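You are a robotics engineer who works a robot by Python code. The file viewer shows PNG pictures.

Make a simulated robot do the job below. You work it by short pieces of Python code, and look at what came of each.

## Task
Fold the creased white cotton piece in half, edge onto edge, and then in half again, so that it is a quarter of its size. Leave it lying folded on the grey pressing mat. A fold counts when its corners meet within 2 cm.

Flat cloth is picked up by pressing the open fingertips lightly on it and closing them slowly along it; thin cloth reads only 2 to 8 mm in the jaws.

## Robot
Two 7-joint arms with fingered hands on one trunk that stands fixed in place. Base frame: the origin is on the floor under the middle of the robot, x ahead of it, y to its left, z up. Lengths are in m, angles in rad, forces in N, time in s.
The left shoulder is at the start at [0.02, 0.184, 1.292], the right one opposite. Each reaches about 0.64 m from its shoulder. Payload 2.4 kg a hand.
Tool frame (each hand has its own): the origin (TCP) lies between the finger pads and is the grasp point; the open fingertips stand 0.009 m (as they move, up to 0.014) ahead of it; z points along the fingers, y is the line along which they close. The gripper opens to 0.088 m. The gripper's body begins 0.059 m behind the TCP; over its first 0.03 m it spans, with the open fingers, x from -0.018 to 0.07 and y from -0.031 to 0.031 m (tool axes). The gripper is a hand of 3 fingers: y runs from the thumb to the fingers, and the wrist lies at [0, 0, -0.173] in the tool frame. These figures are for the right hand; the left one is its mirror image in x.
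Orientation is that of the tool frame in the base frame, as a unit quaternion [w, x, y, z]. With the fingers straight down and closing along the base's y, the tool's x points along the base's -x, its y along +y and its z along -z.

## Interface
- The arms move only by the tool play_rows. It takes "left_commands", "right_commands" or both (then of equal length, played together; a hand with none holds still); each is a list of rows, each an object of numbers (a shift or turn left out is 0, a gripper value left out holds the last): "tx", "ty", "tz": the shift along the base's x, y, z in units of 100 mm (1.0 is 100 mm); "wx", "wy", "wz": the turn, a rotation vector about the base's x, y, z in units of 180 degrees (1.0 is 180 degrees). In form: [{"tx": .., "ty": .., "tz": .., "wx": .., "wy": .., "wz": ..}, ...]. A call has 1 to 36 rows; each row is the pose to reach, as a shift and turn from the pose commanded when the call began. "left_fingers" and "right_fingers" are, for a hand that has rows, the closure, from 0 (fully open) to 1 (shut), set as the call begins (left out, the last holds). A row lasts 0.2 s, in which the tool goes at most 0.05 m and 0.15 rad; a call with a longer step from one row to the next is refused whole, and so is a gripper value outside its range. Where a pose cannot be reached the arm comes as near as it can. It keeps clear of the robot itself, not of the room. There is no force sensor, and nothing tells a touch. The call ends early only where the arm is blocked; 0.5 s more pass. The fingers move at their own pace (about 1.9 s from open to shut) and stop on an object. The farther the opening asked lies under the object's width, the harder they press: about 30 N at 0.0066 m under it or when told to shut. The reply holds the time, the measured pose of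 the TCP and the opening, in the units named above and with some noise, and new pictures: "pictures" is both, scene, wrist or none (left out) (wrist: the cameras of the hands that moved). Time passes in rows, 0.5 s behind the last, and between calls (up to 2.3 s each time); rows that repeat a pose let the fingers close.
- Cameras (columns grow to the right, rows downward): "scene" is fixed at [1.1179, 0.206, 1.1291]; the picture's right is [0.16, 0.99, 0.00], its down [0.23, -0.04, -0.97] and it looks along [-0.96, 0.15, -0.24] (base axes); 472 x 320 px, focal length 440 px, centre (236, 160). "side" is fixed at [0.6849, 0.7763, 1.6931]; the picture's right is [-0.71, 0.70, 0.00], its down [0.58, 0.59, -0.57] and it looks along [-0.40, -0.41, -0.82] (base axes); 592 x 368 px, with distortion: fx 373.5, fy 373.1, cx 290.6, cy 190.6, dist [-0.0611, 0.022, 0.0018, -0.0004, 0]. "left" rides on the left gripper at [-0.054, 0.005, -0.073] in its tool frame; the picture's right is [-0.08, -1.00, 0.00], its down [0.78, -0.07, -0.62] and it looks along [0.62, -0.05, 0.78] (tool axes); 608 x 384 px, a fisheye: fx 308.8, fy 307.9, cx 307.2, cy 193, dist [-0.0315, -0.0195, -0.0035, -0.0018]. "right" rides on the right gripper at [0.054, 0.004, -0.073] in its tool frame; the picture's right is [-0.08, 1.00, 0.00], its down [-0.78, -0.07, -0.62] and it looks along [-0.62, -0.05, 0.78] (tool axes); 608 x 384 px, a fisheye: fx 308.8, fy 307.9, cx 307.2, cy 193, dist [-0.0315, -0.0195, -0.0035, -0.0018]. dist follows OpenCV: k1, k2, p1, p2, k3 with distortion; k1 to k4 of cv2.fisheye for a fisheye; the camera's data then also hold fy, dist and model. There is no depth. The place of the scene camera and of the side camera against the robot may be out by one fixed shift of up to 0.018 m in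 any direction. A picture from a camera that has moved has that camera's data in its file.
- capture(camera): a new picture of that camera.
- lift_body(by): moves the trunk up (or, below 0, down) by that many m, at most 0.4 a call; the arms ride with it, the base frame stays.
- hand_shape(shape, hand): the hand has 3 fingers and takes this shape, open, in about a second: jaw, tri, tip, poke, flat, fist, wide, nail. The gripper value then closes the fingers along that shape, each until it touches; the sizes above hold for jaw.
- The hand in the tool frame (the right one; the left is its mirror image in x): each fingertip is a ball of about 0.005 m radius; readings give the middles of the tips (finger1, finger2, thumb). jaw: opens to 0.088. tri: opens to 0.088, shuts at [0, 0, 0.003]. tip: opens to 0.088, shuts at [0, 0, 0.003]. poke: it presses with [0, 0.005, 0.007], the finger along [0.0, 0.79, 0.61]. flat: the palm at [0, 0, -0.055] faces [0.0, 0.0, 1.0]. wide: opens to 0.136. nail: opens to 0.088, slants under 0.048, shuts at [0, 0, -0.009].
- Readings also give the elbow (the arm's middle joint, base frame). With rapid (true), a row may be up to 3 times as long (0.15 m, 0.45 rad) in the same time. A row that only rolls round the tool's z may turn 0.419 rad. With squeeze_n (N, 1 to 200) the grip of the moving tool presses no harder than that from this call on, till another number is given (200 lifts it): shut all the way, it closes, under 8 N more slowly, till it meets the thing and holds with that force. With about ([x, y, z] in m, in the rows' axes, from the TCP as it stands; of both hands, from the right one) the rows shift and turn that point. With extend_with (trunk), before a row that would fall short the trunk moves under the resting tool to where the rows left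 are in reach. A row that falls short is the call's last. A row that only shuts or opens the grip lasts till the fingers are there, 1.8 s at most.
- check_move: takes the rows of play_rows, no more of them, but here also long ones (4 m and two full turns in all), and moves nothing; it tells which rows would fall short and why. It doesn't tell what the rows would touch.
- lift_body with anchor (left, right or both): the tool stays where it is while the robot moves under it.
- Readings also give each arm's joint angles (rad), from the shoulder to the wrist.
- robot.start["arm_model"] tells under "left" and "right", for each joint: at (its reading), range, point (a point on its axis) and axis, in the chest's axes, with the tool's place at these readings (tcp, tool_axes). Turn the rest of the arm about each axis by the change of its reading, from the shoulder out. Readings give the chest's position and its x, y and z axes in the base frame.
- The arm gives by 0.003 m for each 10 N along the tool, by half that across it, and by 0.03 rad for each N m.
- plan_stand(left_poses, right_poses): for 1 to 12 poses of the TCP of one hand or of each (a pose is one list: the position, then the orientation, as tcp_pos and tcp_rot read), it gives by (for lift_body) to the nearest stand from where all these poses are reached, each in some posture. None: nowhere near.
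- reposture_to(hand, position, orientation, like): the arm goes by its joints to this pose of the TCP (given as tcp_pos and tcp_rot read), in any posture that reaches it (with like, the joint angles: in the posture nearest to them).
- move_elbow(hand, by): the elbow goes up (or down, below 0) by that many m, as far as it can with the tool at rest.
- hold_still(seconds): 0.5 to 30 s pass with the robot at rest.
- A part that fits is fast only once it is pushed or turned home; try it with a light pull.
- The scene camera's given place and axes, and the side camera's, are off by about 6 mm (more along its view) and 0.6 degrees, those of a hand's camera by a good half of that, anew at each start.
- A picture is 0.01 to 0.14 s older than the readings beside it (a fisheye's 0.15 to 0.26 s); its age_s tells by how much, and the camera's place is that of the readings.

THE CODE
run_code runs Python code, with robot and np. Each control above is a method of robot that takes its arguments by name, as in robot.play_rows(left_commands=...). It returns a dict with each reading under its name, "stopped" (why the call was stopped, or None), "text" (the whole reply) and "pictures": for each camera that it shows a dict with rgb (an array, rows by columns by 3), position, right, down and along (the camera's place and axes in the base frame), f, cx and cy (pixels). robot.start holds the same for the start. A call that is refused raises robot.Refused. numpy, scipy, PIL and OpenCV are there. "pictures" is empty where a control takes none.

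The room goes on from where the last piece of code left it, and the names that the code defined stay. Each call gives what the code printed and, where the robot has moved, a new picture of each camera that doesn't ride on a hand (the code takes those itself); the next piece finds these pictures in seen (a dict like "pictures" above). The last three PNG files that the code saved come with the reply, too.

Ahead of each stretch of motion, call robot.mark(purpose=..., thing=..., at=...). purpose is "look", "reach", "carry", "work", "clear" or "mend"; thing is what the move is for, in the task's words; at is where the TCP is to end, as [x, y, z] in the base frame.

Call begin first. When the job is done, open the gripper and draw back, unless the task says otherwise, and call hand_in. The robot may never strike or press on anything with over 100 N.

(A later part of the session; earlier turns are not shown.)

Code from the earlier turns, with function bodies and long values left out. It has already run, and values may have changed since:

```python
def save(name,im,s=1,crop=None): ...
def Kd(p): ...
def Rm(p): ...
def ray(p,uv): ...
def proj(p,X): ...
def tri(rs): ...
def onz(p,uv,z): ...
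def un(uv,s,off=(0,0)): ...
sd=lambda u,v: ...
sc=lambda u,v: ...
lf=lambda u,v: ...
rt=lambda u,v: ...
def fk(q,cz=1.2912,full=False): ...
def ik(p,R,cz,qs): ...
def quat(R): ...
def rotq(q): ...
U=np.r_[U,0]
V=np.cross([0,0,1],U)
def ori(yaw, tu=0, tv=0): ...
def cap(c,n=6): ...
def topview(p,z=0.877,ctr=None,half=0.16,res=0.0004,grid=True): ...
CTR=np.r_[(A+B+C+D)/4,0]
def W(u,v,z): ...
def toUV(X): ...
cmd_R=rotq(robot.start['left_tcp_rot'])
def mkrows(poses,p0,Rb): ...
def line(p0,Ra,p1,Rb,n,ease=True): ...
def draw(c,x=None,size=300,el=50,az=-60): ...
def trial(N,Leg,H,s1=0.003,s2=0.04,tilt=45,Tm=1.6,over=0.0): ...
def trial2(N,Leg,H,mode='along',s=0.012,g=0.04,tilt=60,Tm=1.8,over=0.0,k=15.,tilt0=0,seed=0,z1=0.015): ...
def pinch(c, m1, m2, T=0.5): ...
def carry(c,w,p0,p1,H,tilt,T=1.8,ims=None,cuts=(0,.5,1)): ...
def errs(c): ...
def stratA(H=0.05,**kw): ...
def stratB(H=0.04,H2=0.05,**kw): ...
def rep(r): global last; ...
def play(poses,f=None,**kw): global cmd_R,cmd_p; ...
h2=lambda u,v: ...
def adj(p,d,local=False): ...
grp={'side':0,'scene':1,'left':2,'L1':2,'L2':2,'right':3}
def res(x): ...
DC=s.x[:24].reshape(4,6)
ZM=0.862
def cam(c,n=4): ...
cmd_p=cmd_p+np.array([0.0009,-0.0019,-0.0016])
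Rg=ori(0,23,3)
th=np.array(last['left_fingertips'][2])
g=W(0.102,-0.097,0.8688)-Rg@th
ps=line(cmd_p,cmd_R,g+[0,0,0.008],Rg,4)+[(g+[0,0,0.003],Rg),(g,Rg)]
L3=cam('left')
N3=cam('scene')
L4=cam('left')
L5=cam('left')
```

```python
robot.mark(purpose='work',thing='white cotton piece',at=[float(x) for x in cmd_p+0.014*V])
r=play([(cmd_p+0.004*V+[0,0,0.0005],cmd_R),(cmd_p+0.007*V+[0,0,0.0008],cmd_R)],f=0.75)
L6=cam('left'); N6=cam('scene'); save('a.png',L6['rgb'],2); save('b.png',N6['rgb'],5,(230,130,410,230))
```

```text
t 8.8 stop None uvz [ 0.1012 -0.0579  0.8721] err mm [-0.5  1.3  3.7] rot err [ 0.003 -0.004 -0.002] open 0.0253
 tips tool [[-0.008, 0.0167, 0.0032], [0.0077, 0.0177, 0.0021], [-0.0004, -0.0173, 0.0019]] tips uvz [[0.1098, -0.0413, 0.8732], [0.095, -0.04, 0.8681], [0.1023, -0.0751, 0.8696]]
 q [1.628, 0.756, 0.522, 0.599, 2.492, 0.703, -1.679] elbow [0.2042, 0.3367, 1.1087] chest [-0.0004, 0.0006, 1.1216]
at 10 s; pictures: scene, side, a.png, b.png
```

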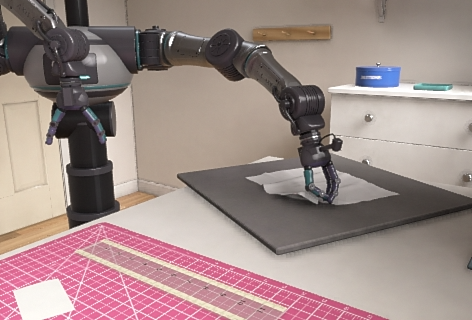

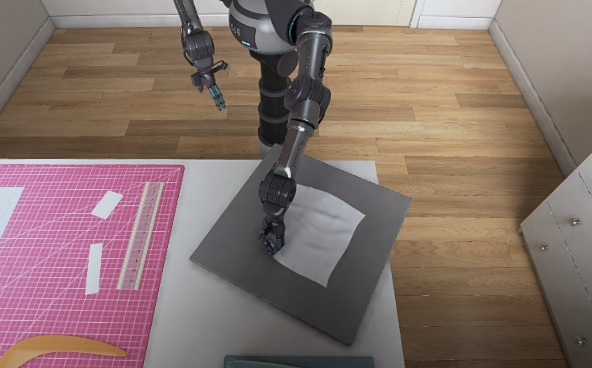

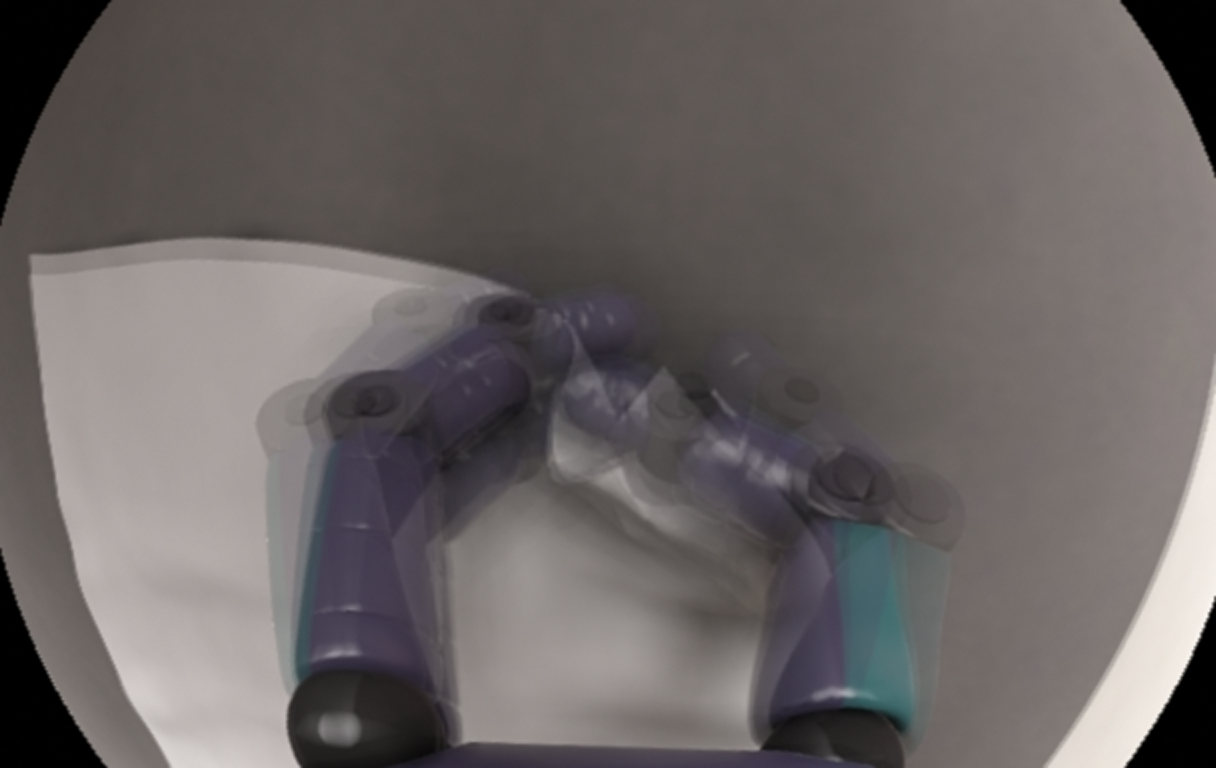

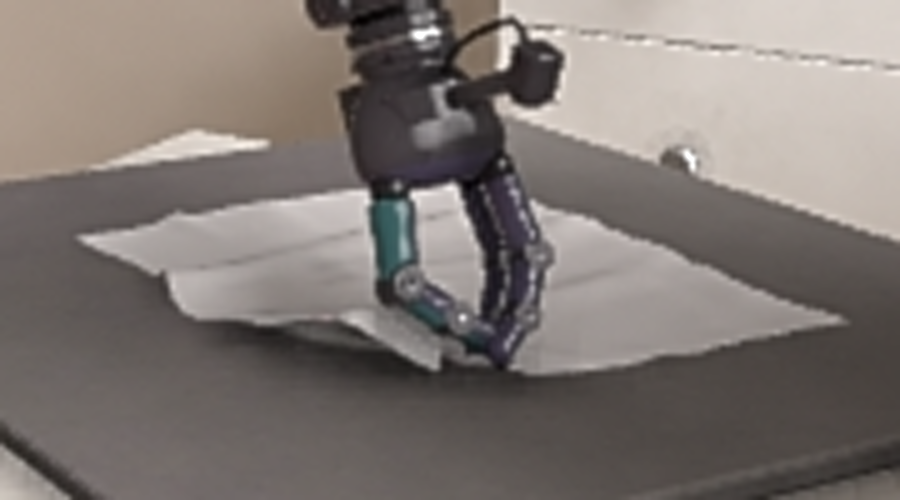

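```python
r=robot.capture(camera='left'); print(r['text'])
L6=cam('left'); N6=cam('scene'); S6=cam('side')
save('a.png',L6['rgb'],2); save('b.png',N6['rgb'],5,(230,130,410,230)); save('c.png',topview(S6,ZM+0.001))
```

```text
taken
at 10 s; pictures: a.png, b.png, c.png
```

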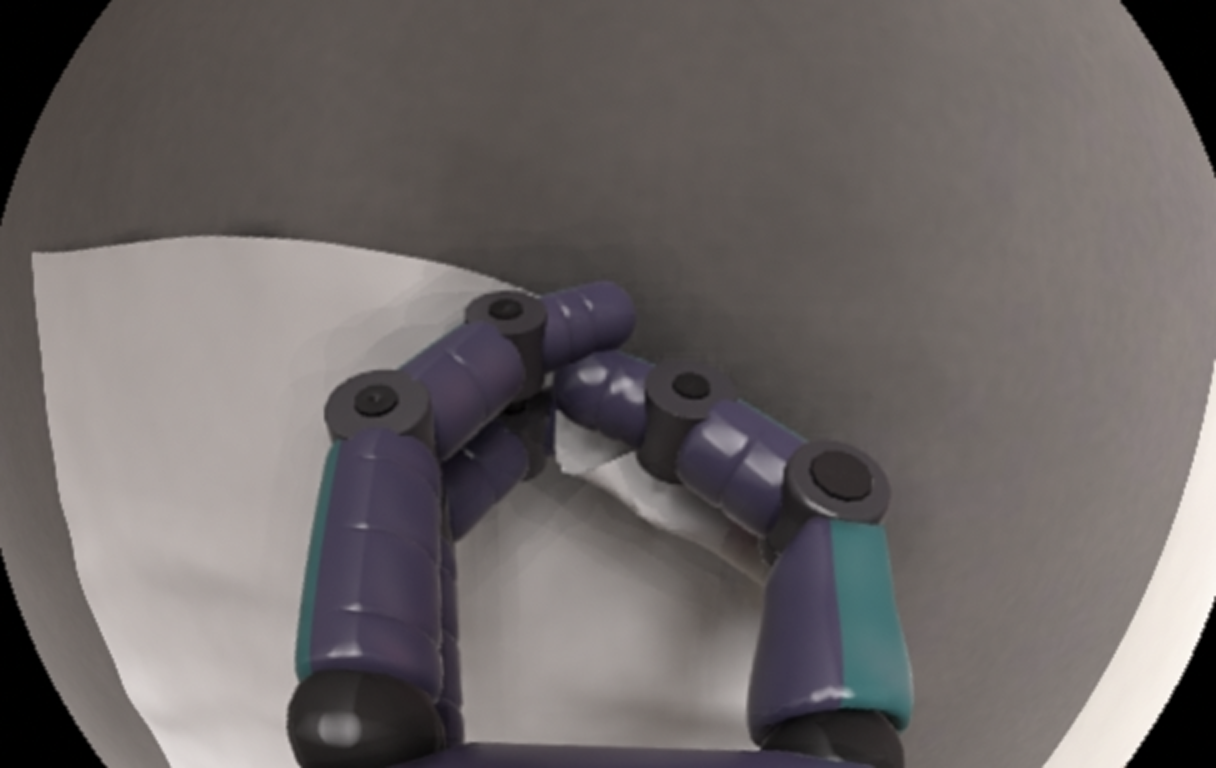

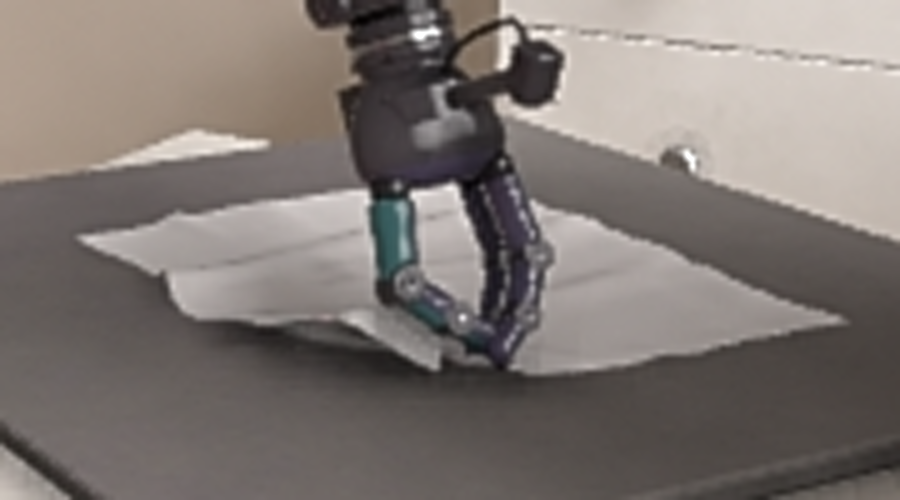

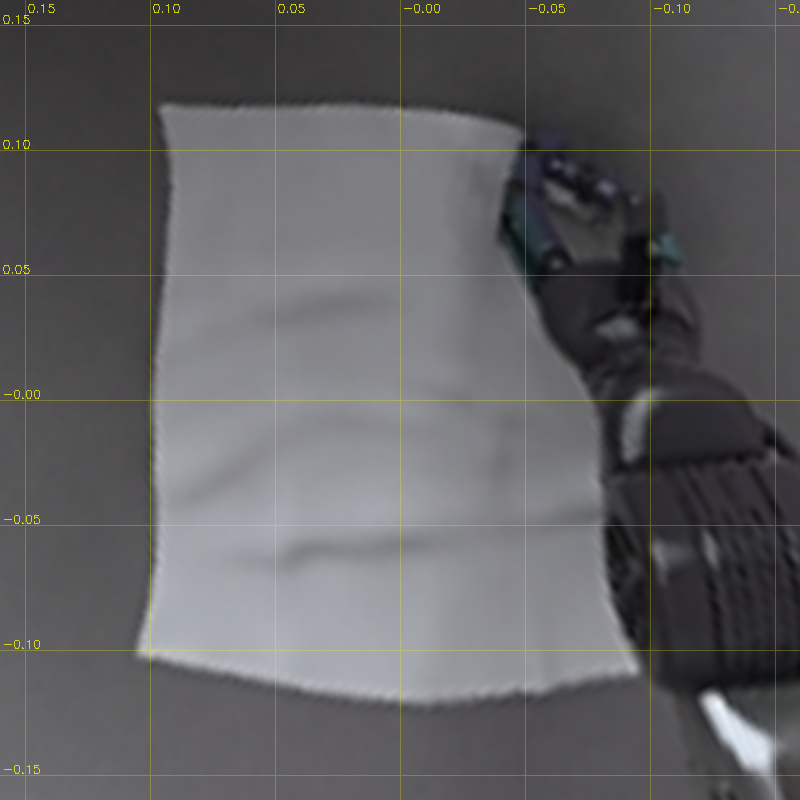

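```python
def look(tag=None,sc=(230,110,420,230)):
    global Lc,Nc,Sc
    cap('left',2)
    Lc=cam('left',3); Nc=cam('scene',3); Sc=cam('side',4)
    save('a.png',Lc['rgb'],1.6); save('b.png',Nc['rgb'],5,sc); save('c.png',topview(Sc,ZM+0.002))
p0=toUV(cmd_p); print(p0)
robot.mark(purpose='work',thing='white cotton piece',at=[float(x) for x in W(-0.098,-0.07,0.88)])
ps=[(W(p0[0],p0[1],0.874),cmd_R),(W(p0[0]-0.003,p0[1]-0.001,0.884),ori(0,24,3)),(W(p0[0]-0.010,p0[1]-0.003,0.895),ori(0,26,2)),(W(p0[0]-0.02,p0[1]-0.005,0.904),ori(0,28,1))]
r=play(ps,f=1.0)
look()
```

```text
[ 0.1012 -0.0593  0.8684]
t 11.0 stop None uvz [ 0.0798 -0.0622  0.9044] err mm [-2.   1.6  0.4] rot err [0.003 0.006 0.003] open 0.0001
 tips tool [[-0.0084, -0.006, 0.0001], [0.0081, 0.0022, 0.0046], [0.0001, 0.0069, -0.0015]] tips uvz [[0.0873, -0.0683, 0.9081], [0.0748, -0.0598, 0.8966], [0.079, -0.0553, 0.9058]]
 q [2.025, 0.874, 0.258, 1.11, 2.278, 0.476, -1.412] elbow [0.1724, 0.3639, 1.1694] chest [0.0, 0.0009, 1.1216]
at 12 s; pictures: scene, side, a.png, b.png, c.png
```

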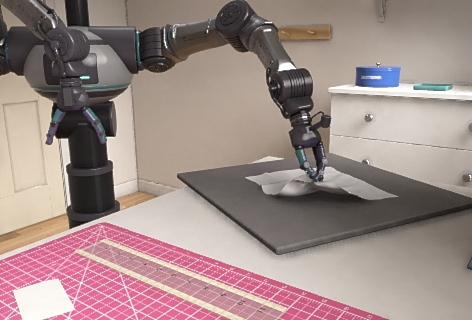

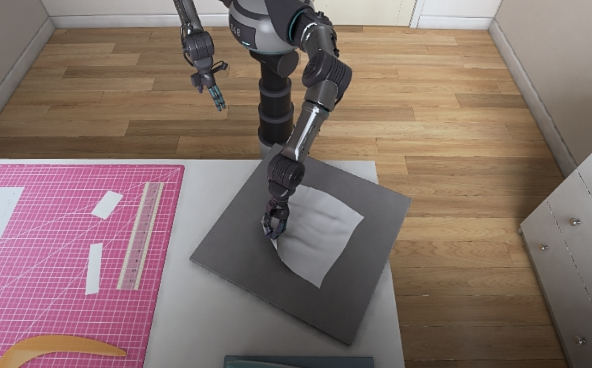

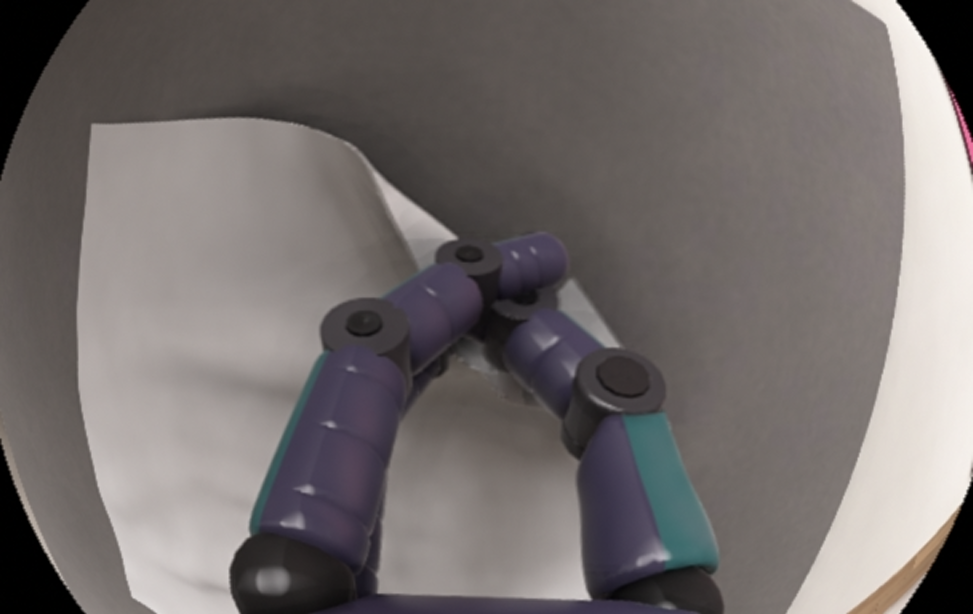

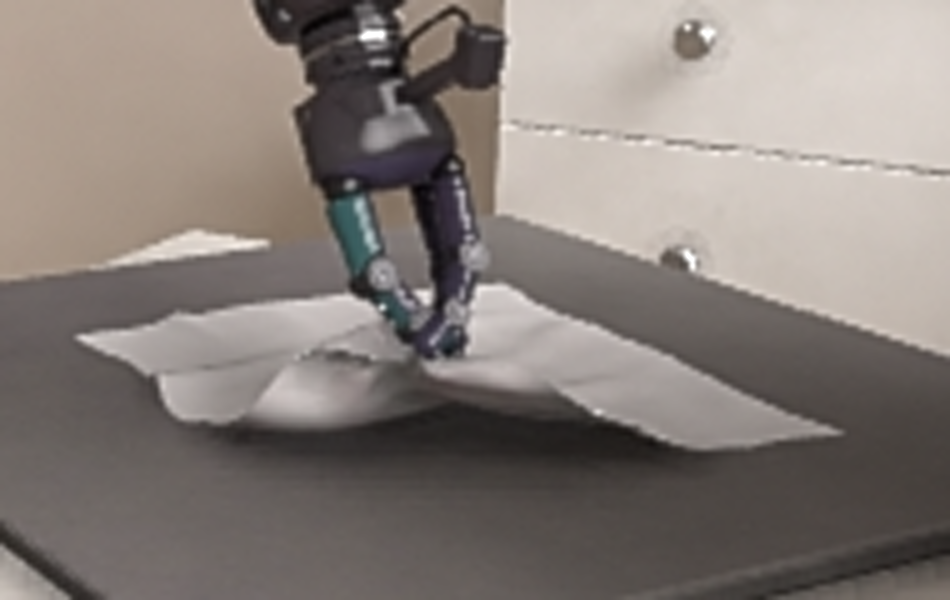

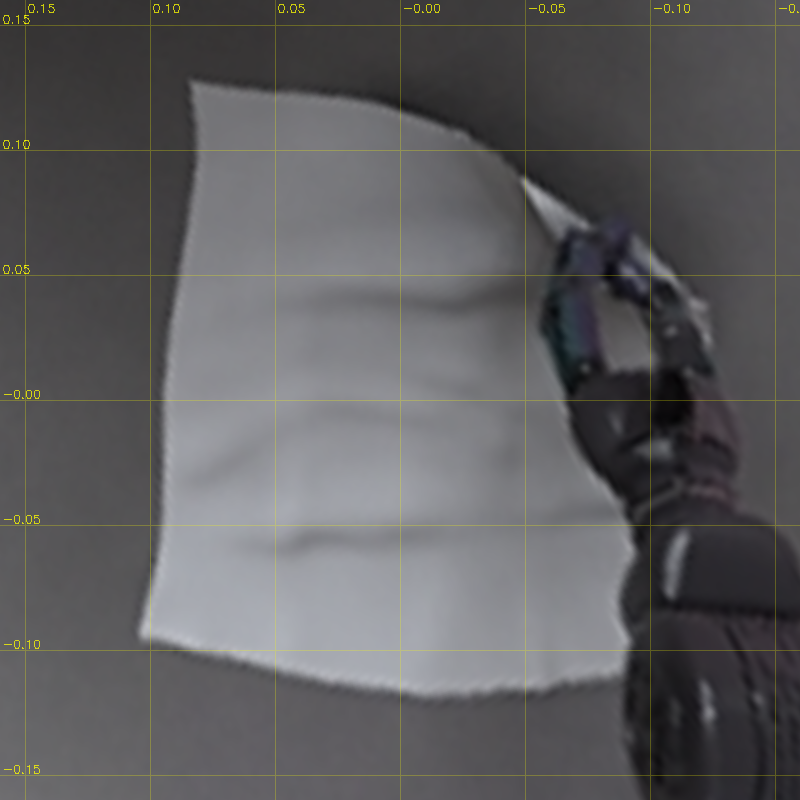

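```python
ps=[(W(0.068,-0.063,0.917),ori(0,30,0)),(W(0.05,-0.061,0.929),ori(0,33,0)),(W(0.03,-0.059,0.937),ori(0,36,0)),(W(0.01,-0.057,0.941),ori(0,39,0)),(W(-0.008,-0.056,0.941),ori(0,42,0))]
r=play(ps)
look()
```

```text
t 13.8 stop None uvz [-0.0082 -0.0562  0.9424] err mm [-0.2 -0.3  1.4] rot err [ 0.001 -0.     0.002] open 0.0001
 tips tool [[-0.0076, -0.0099, 0.0], [0.0078, -0.0007, 0.004], [-0.0002, 0.0071, -0.001]] tips uvz [[-0.0026, -0.0661, 0.9475], [-0.0114, -0.0569, 0.9342], [-0.0088, -0.0491, 0.9433]]
 q [2.447, 0.496, -0.623, 1.92, 2.231, -0.466, -1.019] elbow [0.1645, 0.3082, 1.2658] chest [-0.0001, 0.0009, 1.1215]
at 17 s; pictures: scene, side, a.png, b.png, c.png
```

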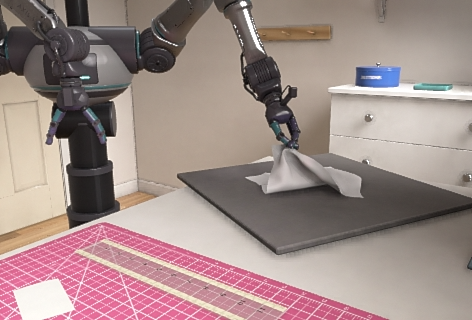

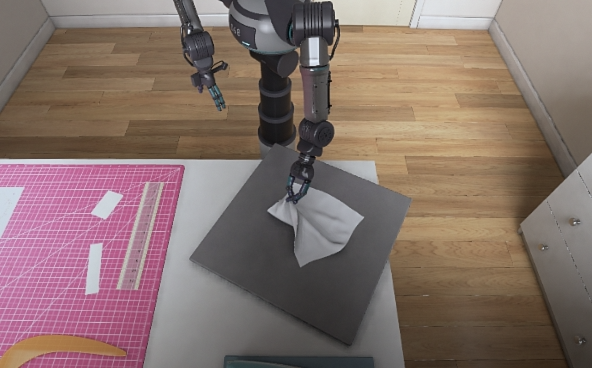

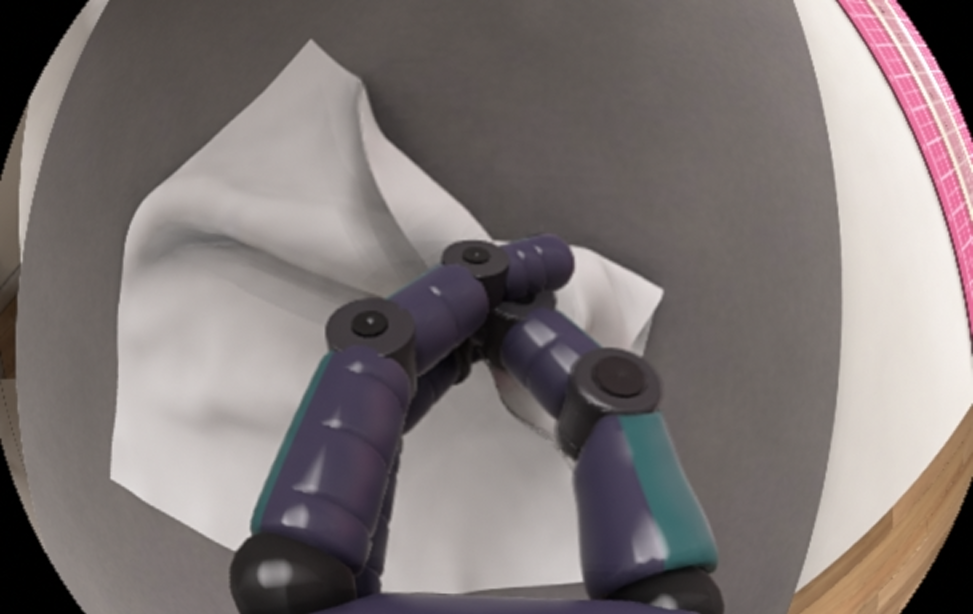

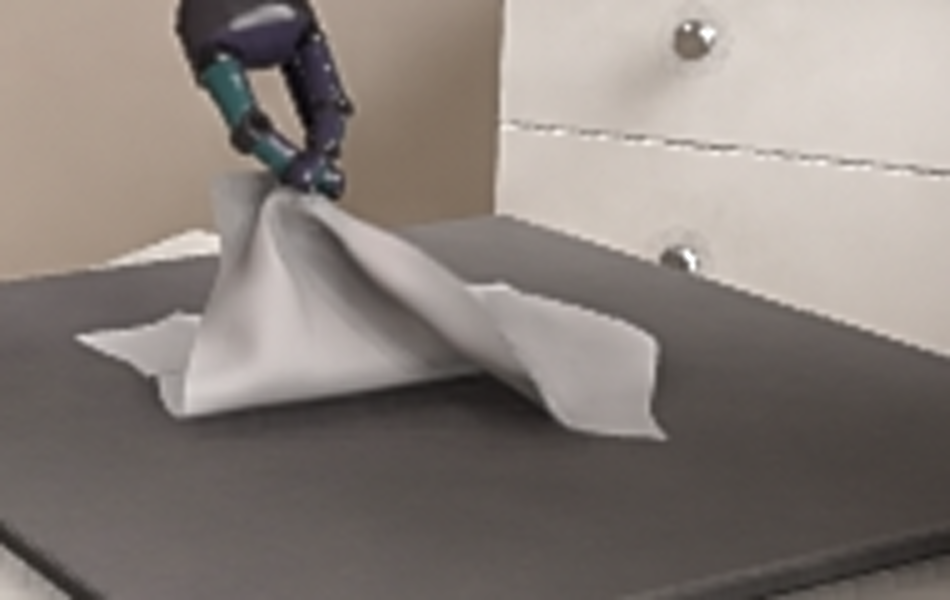

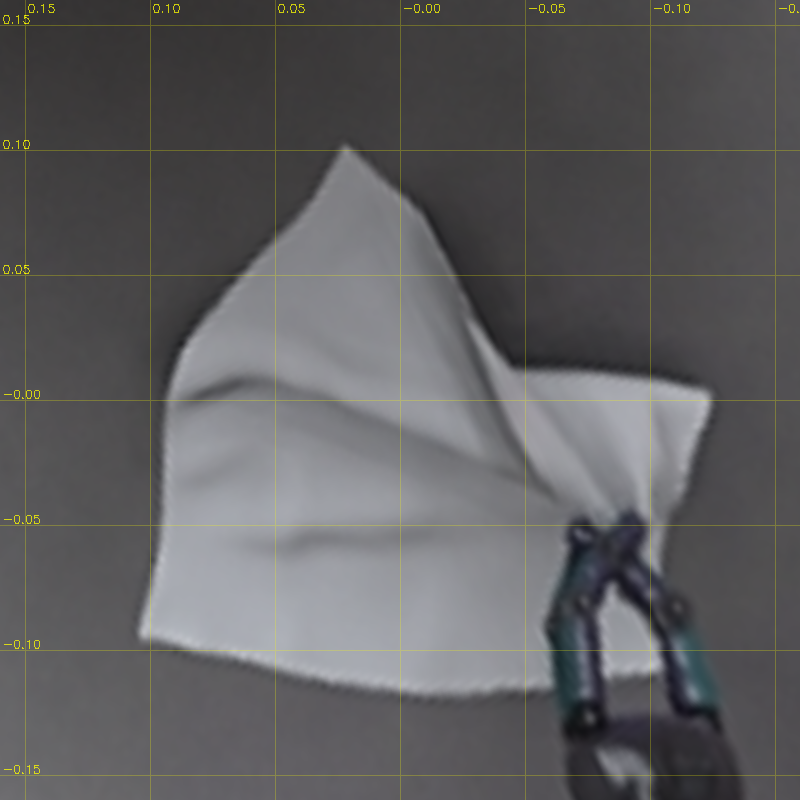

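```python
save('a.png',Sc['rgb'],7,(250,165,375,275))
ps=[(W(-0.03,-0.055,0.937),ori(0,46,0)),(W(-0.05,-0.054,0.927),ori(0,50,0)),(W(-0.068,-0.053,0.913),ori(0,54,0)),(W(-0.082,-0.053,0.899),ori(0,57,0)),(W(-0.09,-0.053,0.89),ori(0,60,0)),(W(-0.096,-0.053,0.88),ori(0,60,0))]
print(robot.check_move(left_commands=mkrows(ps,cmd_p,cmd_R))['text'])
o,d=ray(Nc,un((212,172),5,(230,110)))
for u in(-0.03,-0.02,-0.01,0,0.01):
    t=((CTR+u*U-o)@U)/(d@U); X=o+t*d; print(toUV(X),(proj(Sc,X)[0]-[250,165])*7,proj(Lc,X)[0]*1.6)
```

```text
every row is in reach
left fingertips at the last pose, as now bent (base frame): [[0.267, 0.403, 0.887], [0.259, 0.406, 0.872], [0.257, 0.417, 0.881]]
[-0.03  -0.088  0.948] [242.7907 157.8532] [652.5632 411.498 ]
[-0.02   -0.0941  0.9505] [213.0903 167.9872] [691.1646 360.2806]
[-0.01   -0.1002  0.9531] [183.0251 178.2477] [727.4515 308.2371]
[-0.     -0.1063  0.9556] [152.5899 188.6363] [760.2031 257.2564]
[ 0.01   -0.1124  0.9582] [121.7796 199.1551] [788.6479 208.9877]
at 19 s; pictures: scene, side, a.png
```

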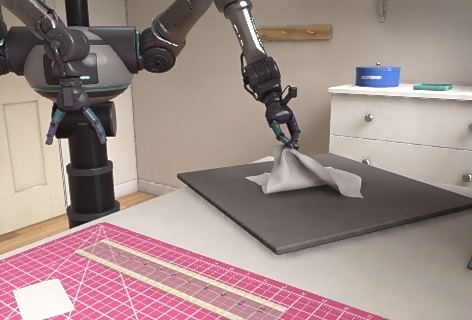

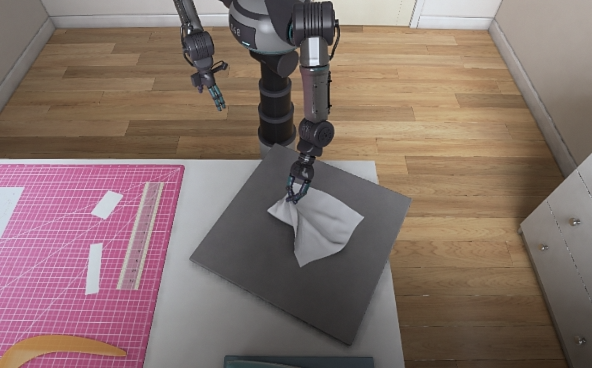

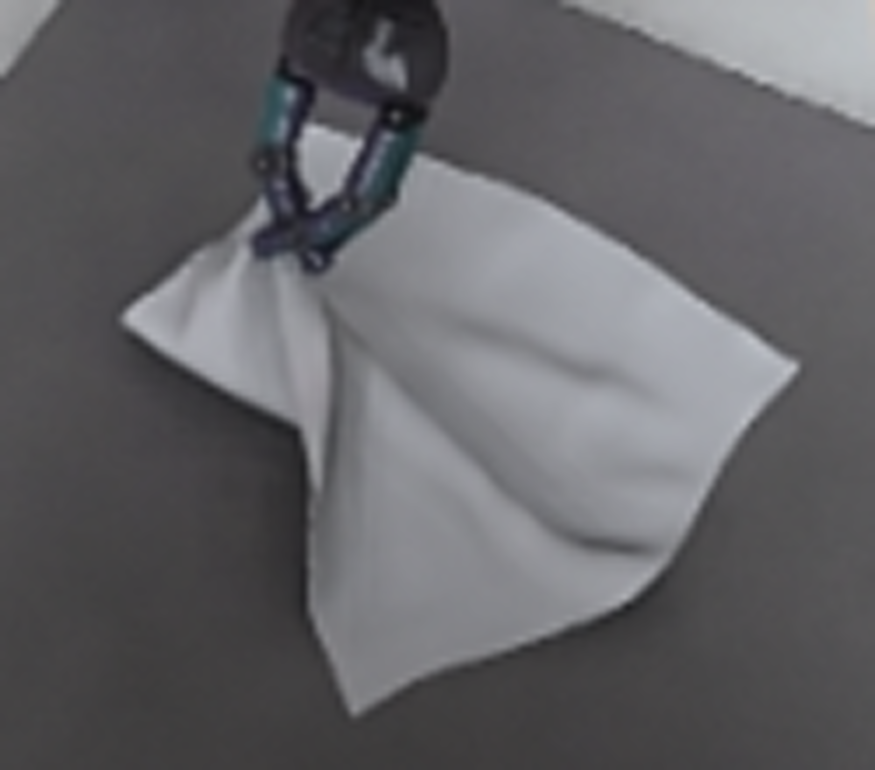

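```python
r=play(ps[:4])
look()
```

```text
t 20.6 stop None uvz [-0.0816 -0.0538  0.9005] err mm [ 0.6 -0.6  1.5] rot err [ 0.004 -0.001  0.002] open 0.0001
 tips tool [[-0.0076, -0.0099, 0.0], [0.0077, -0.0042, 0.0015], [0.0, 0.0079, -0.0015]] tips uvz [[-0.0775, -0.0637, 0.9068], [-0.0845, -0.058, 0.8932], [-0.0829, -0.0459, 0.9013]]
 q [2.204, 0.66, -0.667, 2.218, 2.512, -1.239, -1.47] elbow [0.1784, 0.3465, 1.2123] chest [-0.0002, 0.001, 1.1215]
at 22 s; pictures: scene, side, a.png, b.png, c.png
```

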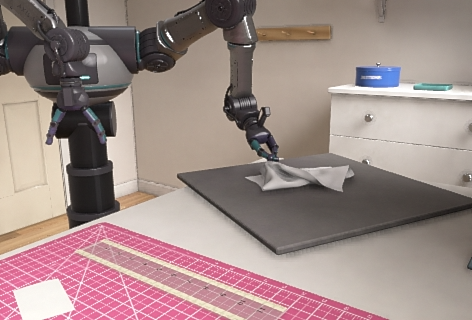

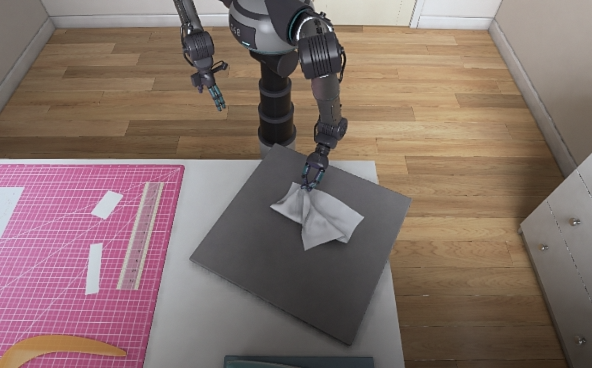

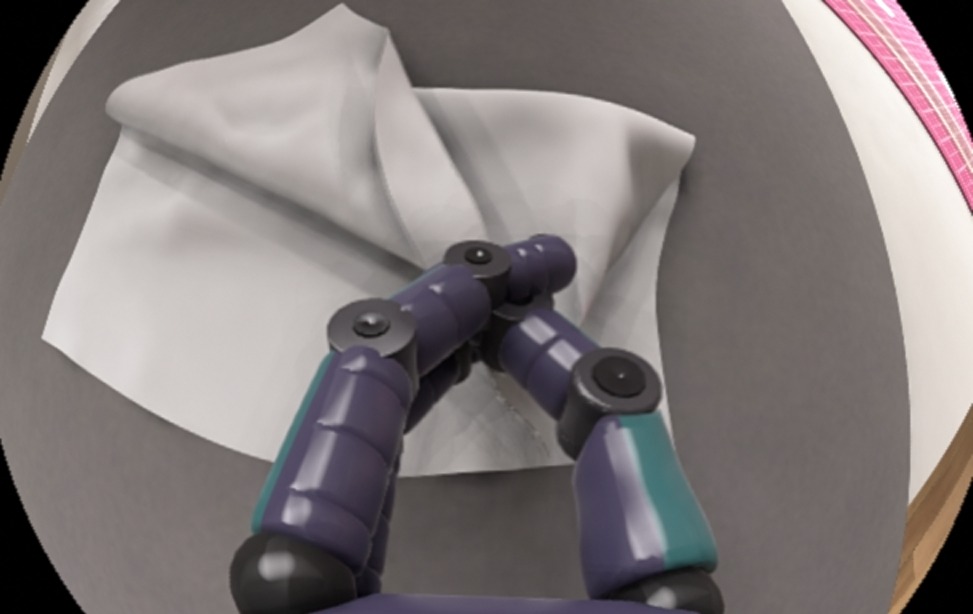

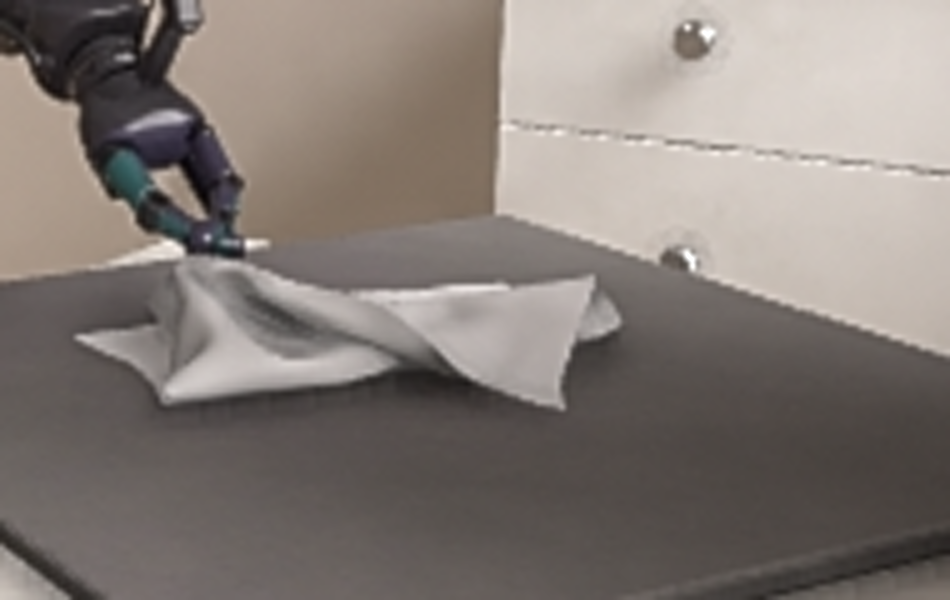

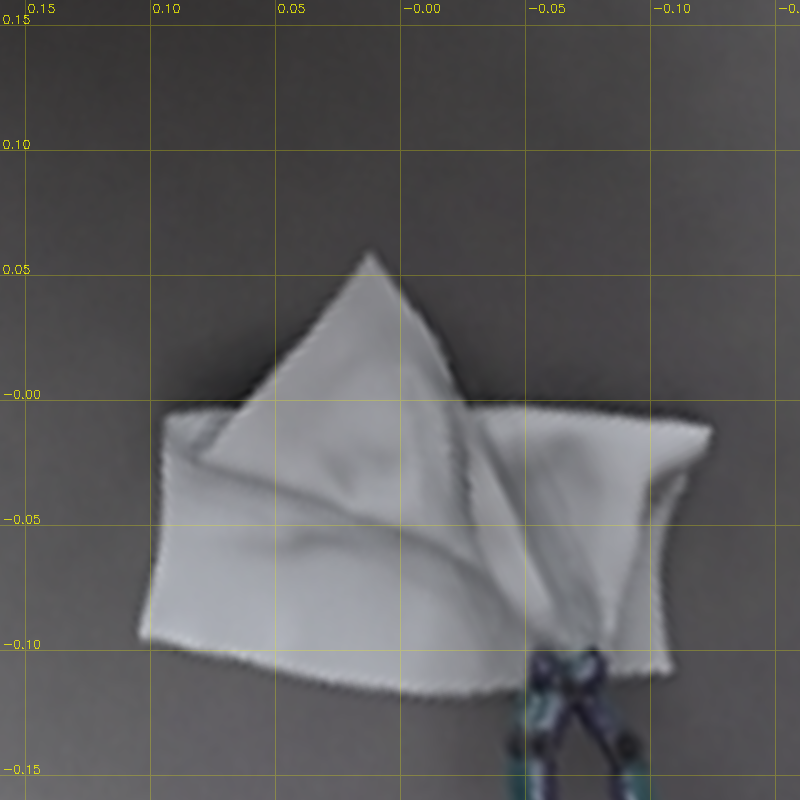

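```python
def enh(im,lo=60,hi=220): return np.clip((im.astype(float)-lo)*255/(hi-lo),0,255).astype(np.uint8)
Lc=cam('left',8);Nc=cam('scene',8);Sc=cam('side',8)
save('a.png',enh(Lc['rgb']),5,(260,160,460,330)); save('b.png',enh(Nc['rgb']),12,(238,145,310,200)); save('c.png',enh(Sc['rgb']),12,(265,170,335,230))
X,e=tri([ray(Nc,un((148,305),5,(230,110))),ray(Lc,un((553,463),1.6))]); print(toUV(X),e)
```

```text
[-0.1127 -0.0699  0.873 ] [0.0012, 0.0012]
at 22 s; pictures: a.png, b.png, c.png
```

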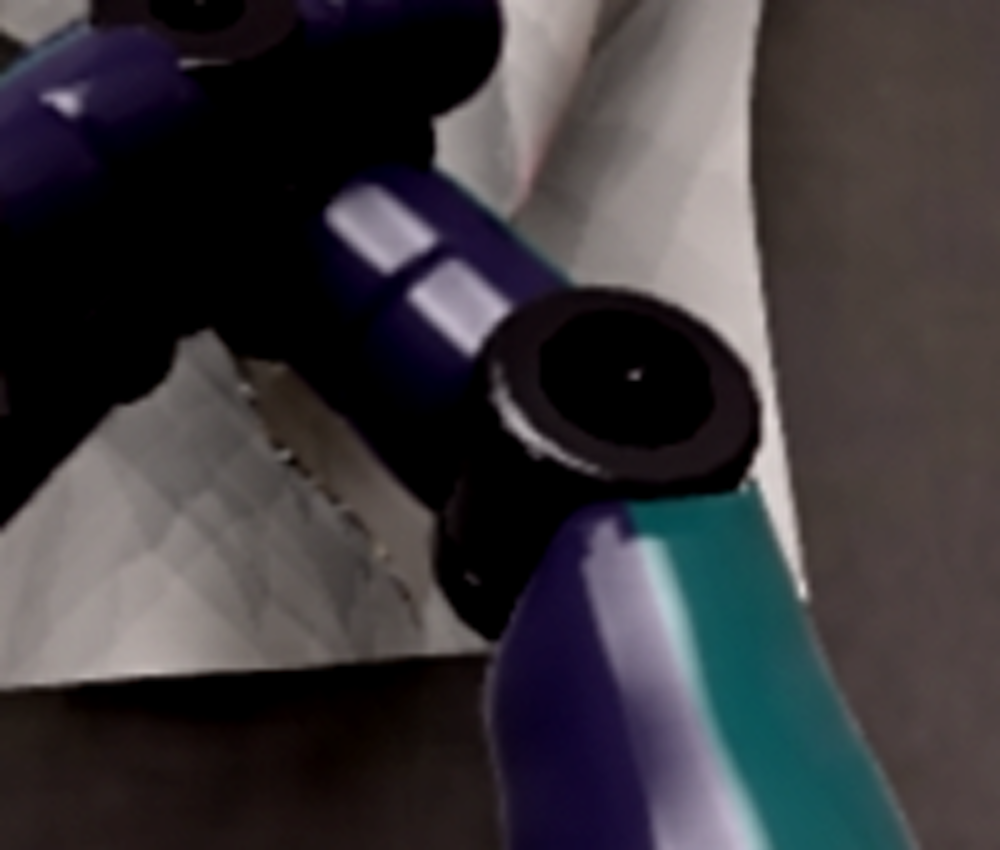

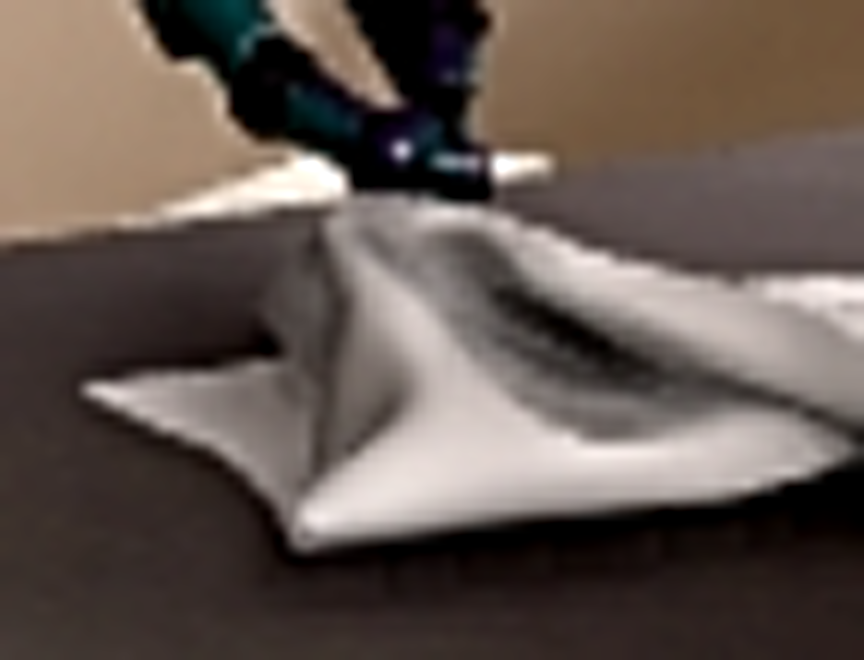

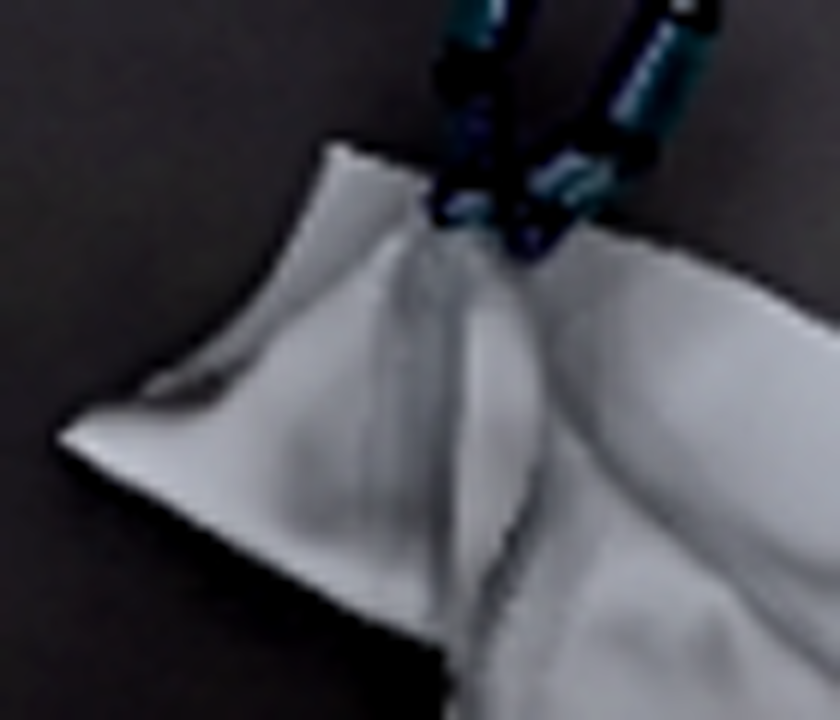

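```python
Rr=ori(0,58,0)
r=play([(W(-0.087,-0.063,0.896),Rr),(W(-0.09,-0.071,0.889),Rr),(W(-0.089,-0.069,0.882),Rr)])
look()
```

```text
t 22.9 stop None uvz [-0.088  -0.0689  0.883 ] err mm [0.9 0.4 1. ] rot err [0.004 0.    0.002] open 0.0001
 tips tool [[-0.0076, -0.0099, 0.0], [0.0077, -0.0042, 0.0015], [-0.0004, 0.0097, -0.0014]] tips uvz [[-0.084, -0.0788, 0.8894], [-0.0908, -0.073, 0.8757], [-0.089, -0.0592, 0.8841]]
 q [2.105, 0.703, -0.555, 2.229, 2.574, -1.321, -1.559] elbow [0.1803, 0.3479, 1.1887] chest [-0.0001, 0.0009, 1.1215]
at 26 s; pictures: scene, side, a.png, b.png, c.png
```

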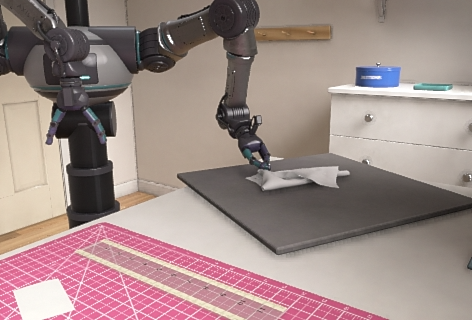

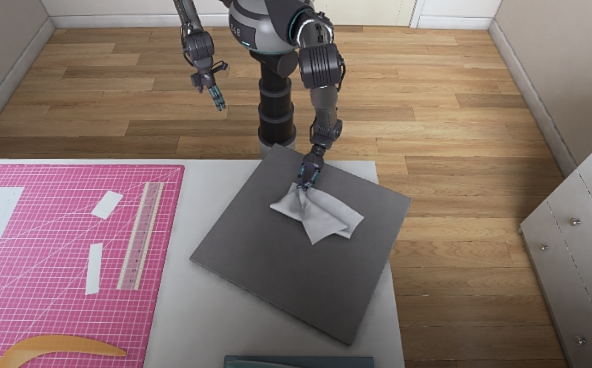

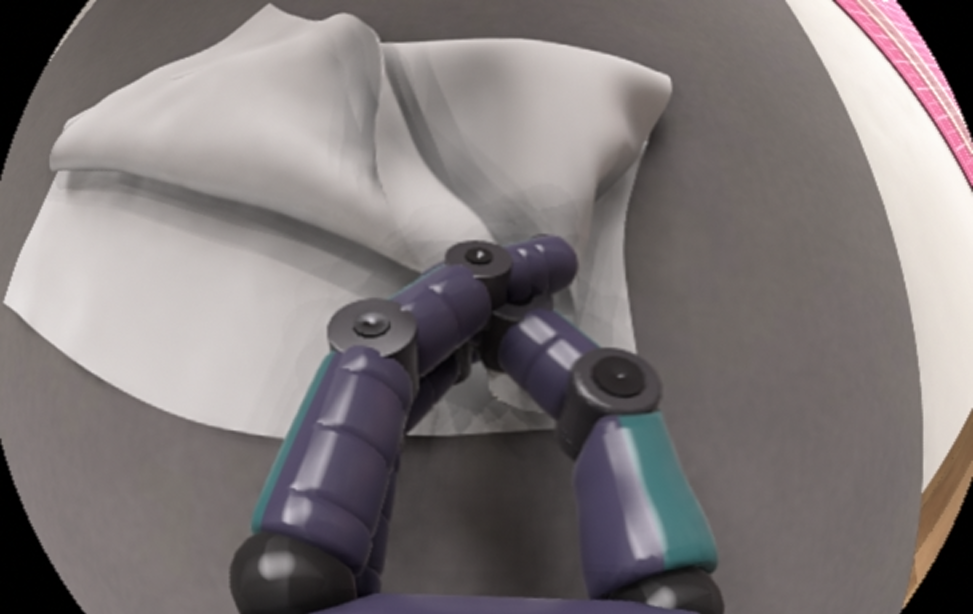

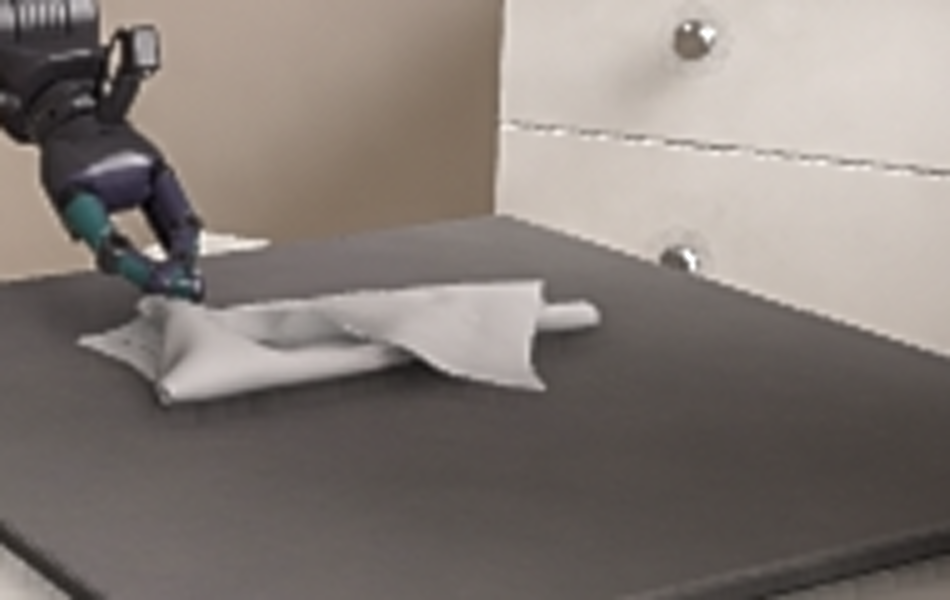

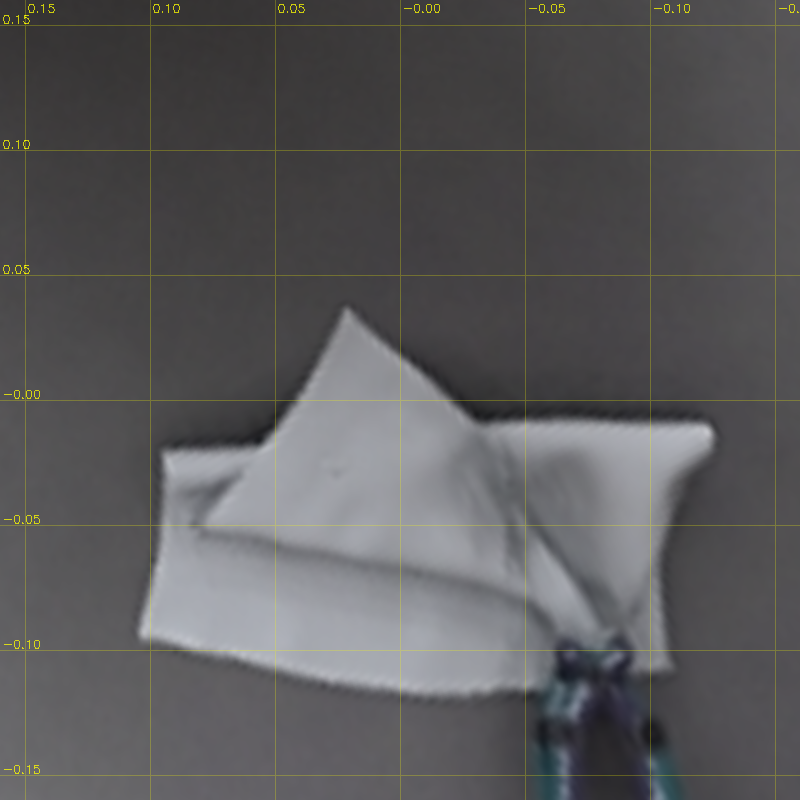

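```python
robot.mark(purpose='clear',thing='white cotton piece',at=[float(x) for x in W(-0.07,-0.05,0.94)])
ps=[(cmd_p.copy(),Rr)]*4+[(W(-0.092,-0.069,0.893),ori(0,56)),(W(-0.09,-0.067,0.91),ori(0,50)),(W(-0.078,-0.058,0.928),ori(0,43)),(W(-0.058,-0.045,0.94),ori(0,36))]
r=play(ps,f=0.55)
look()
```

```text
t 29.6 stop None uvz [-0.056  -0.044   0.9388] err mm [ 1.6  1.6 -1.2] rot err [ 0.    -0.004 -0.004] open 0.0391
 tips tool [[-0.0078, 0.0246, 0.0049], [0.0081, 0.0246, 0.0025], [-0.0003, -0.0253, 0.0031]] tips uvz [[-0.0467, -0.0194, 0.9394], [-0.0609, -0.0193, 0.932], [-0.054, -0.0693, 0.9365]]
 q [2.546, 0.497, -0.747, 2.056, 2.086, -0.457, -0.977] elbow [0.1512, 0.3141, 1.2794] chest [0.0, 0.0006, 1.1212]
at 30 s; pictures: scene, side, a.png, b.png, c.png
```

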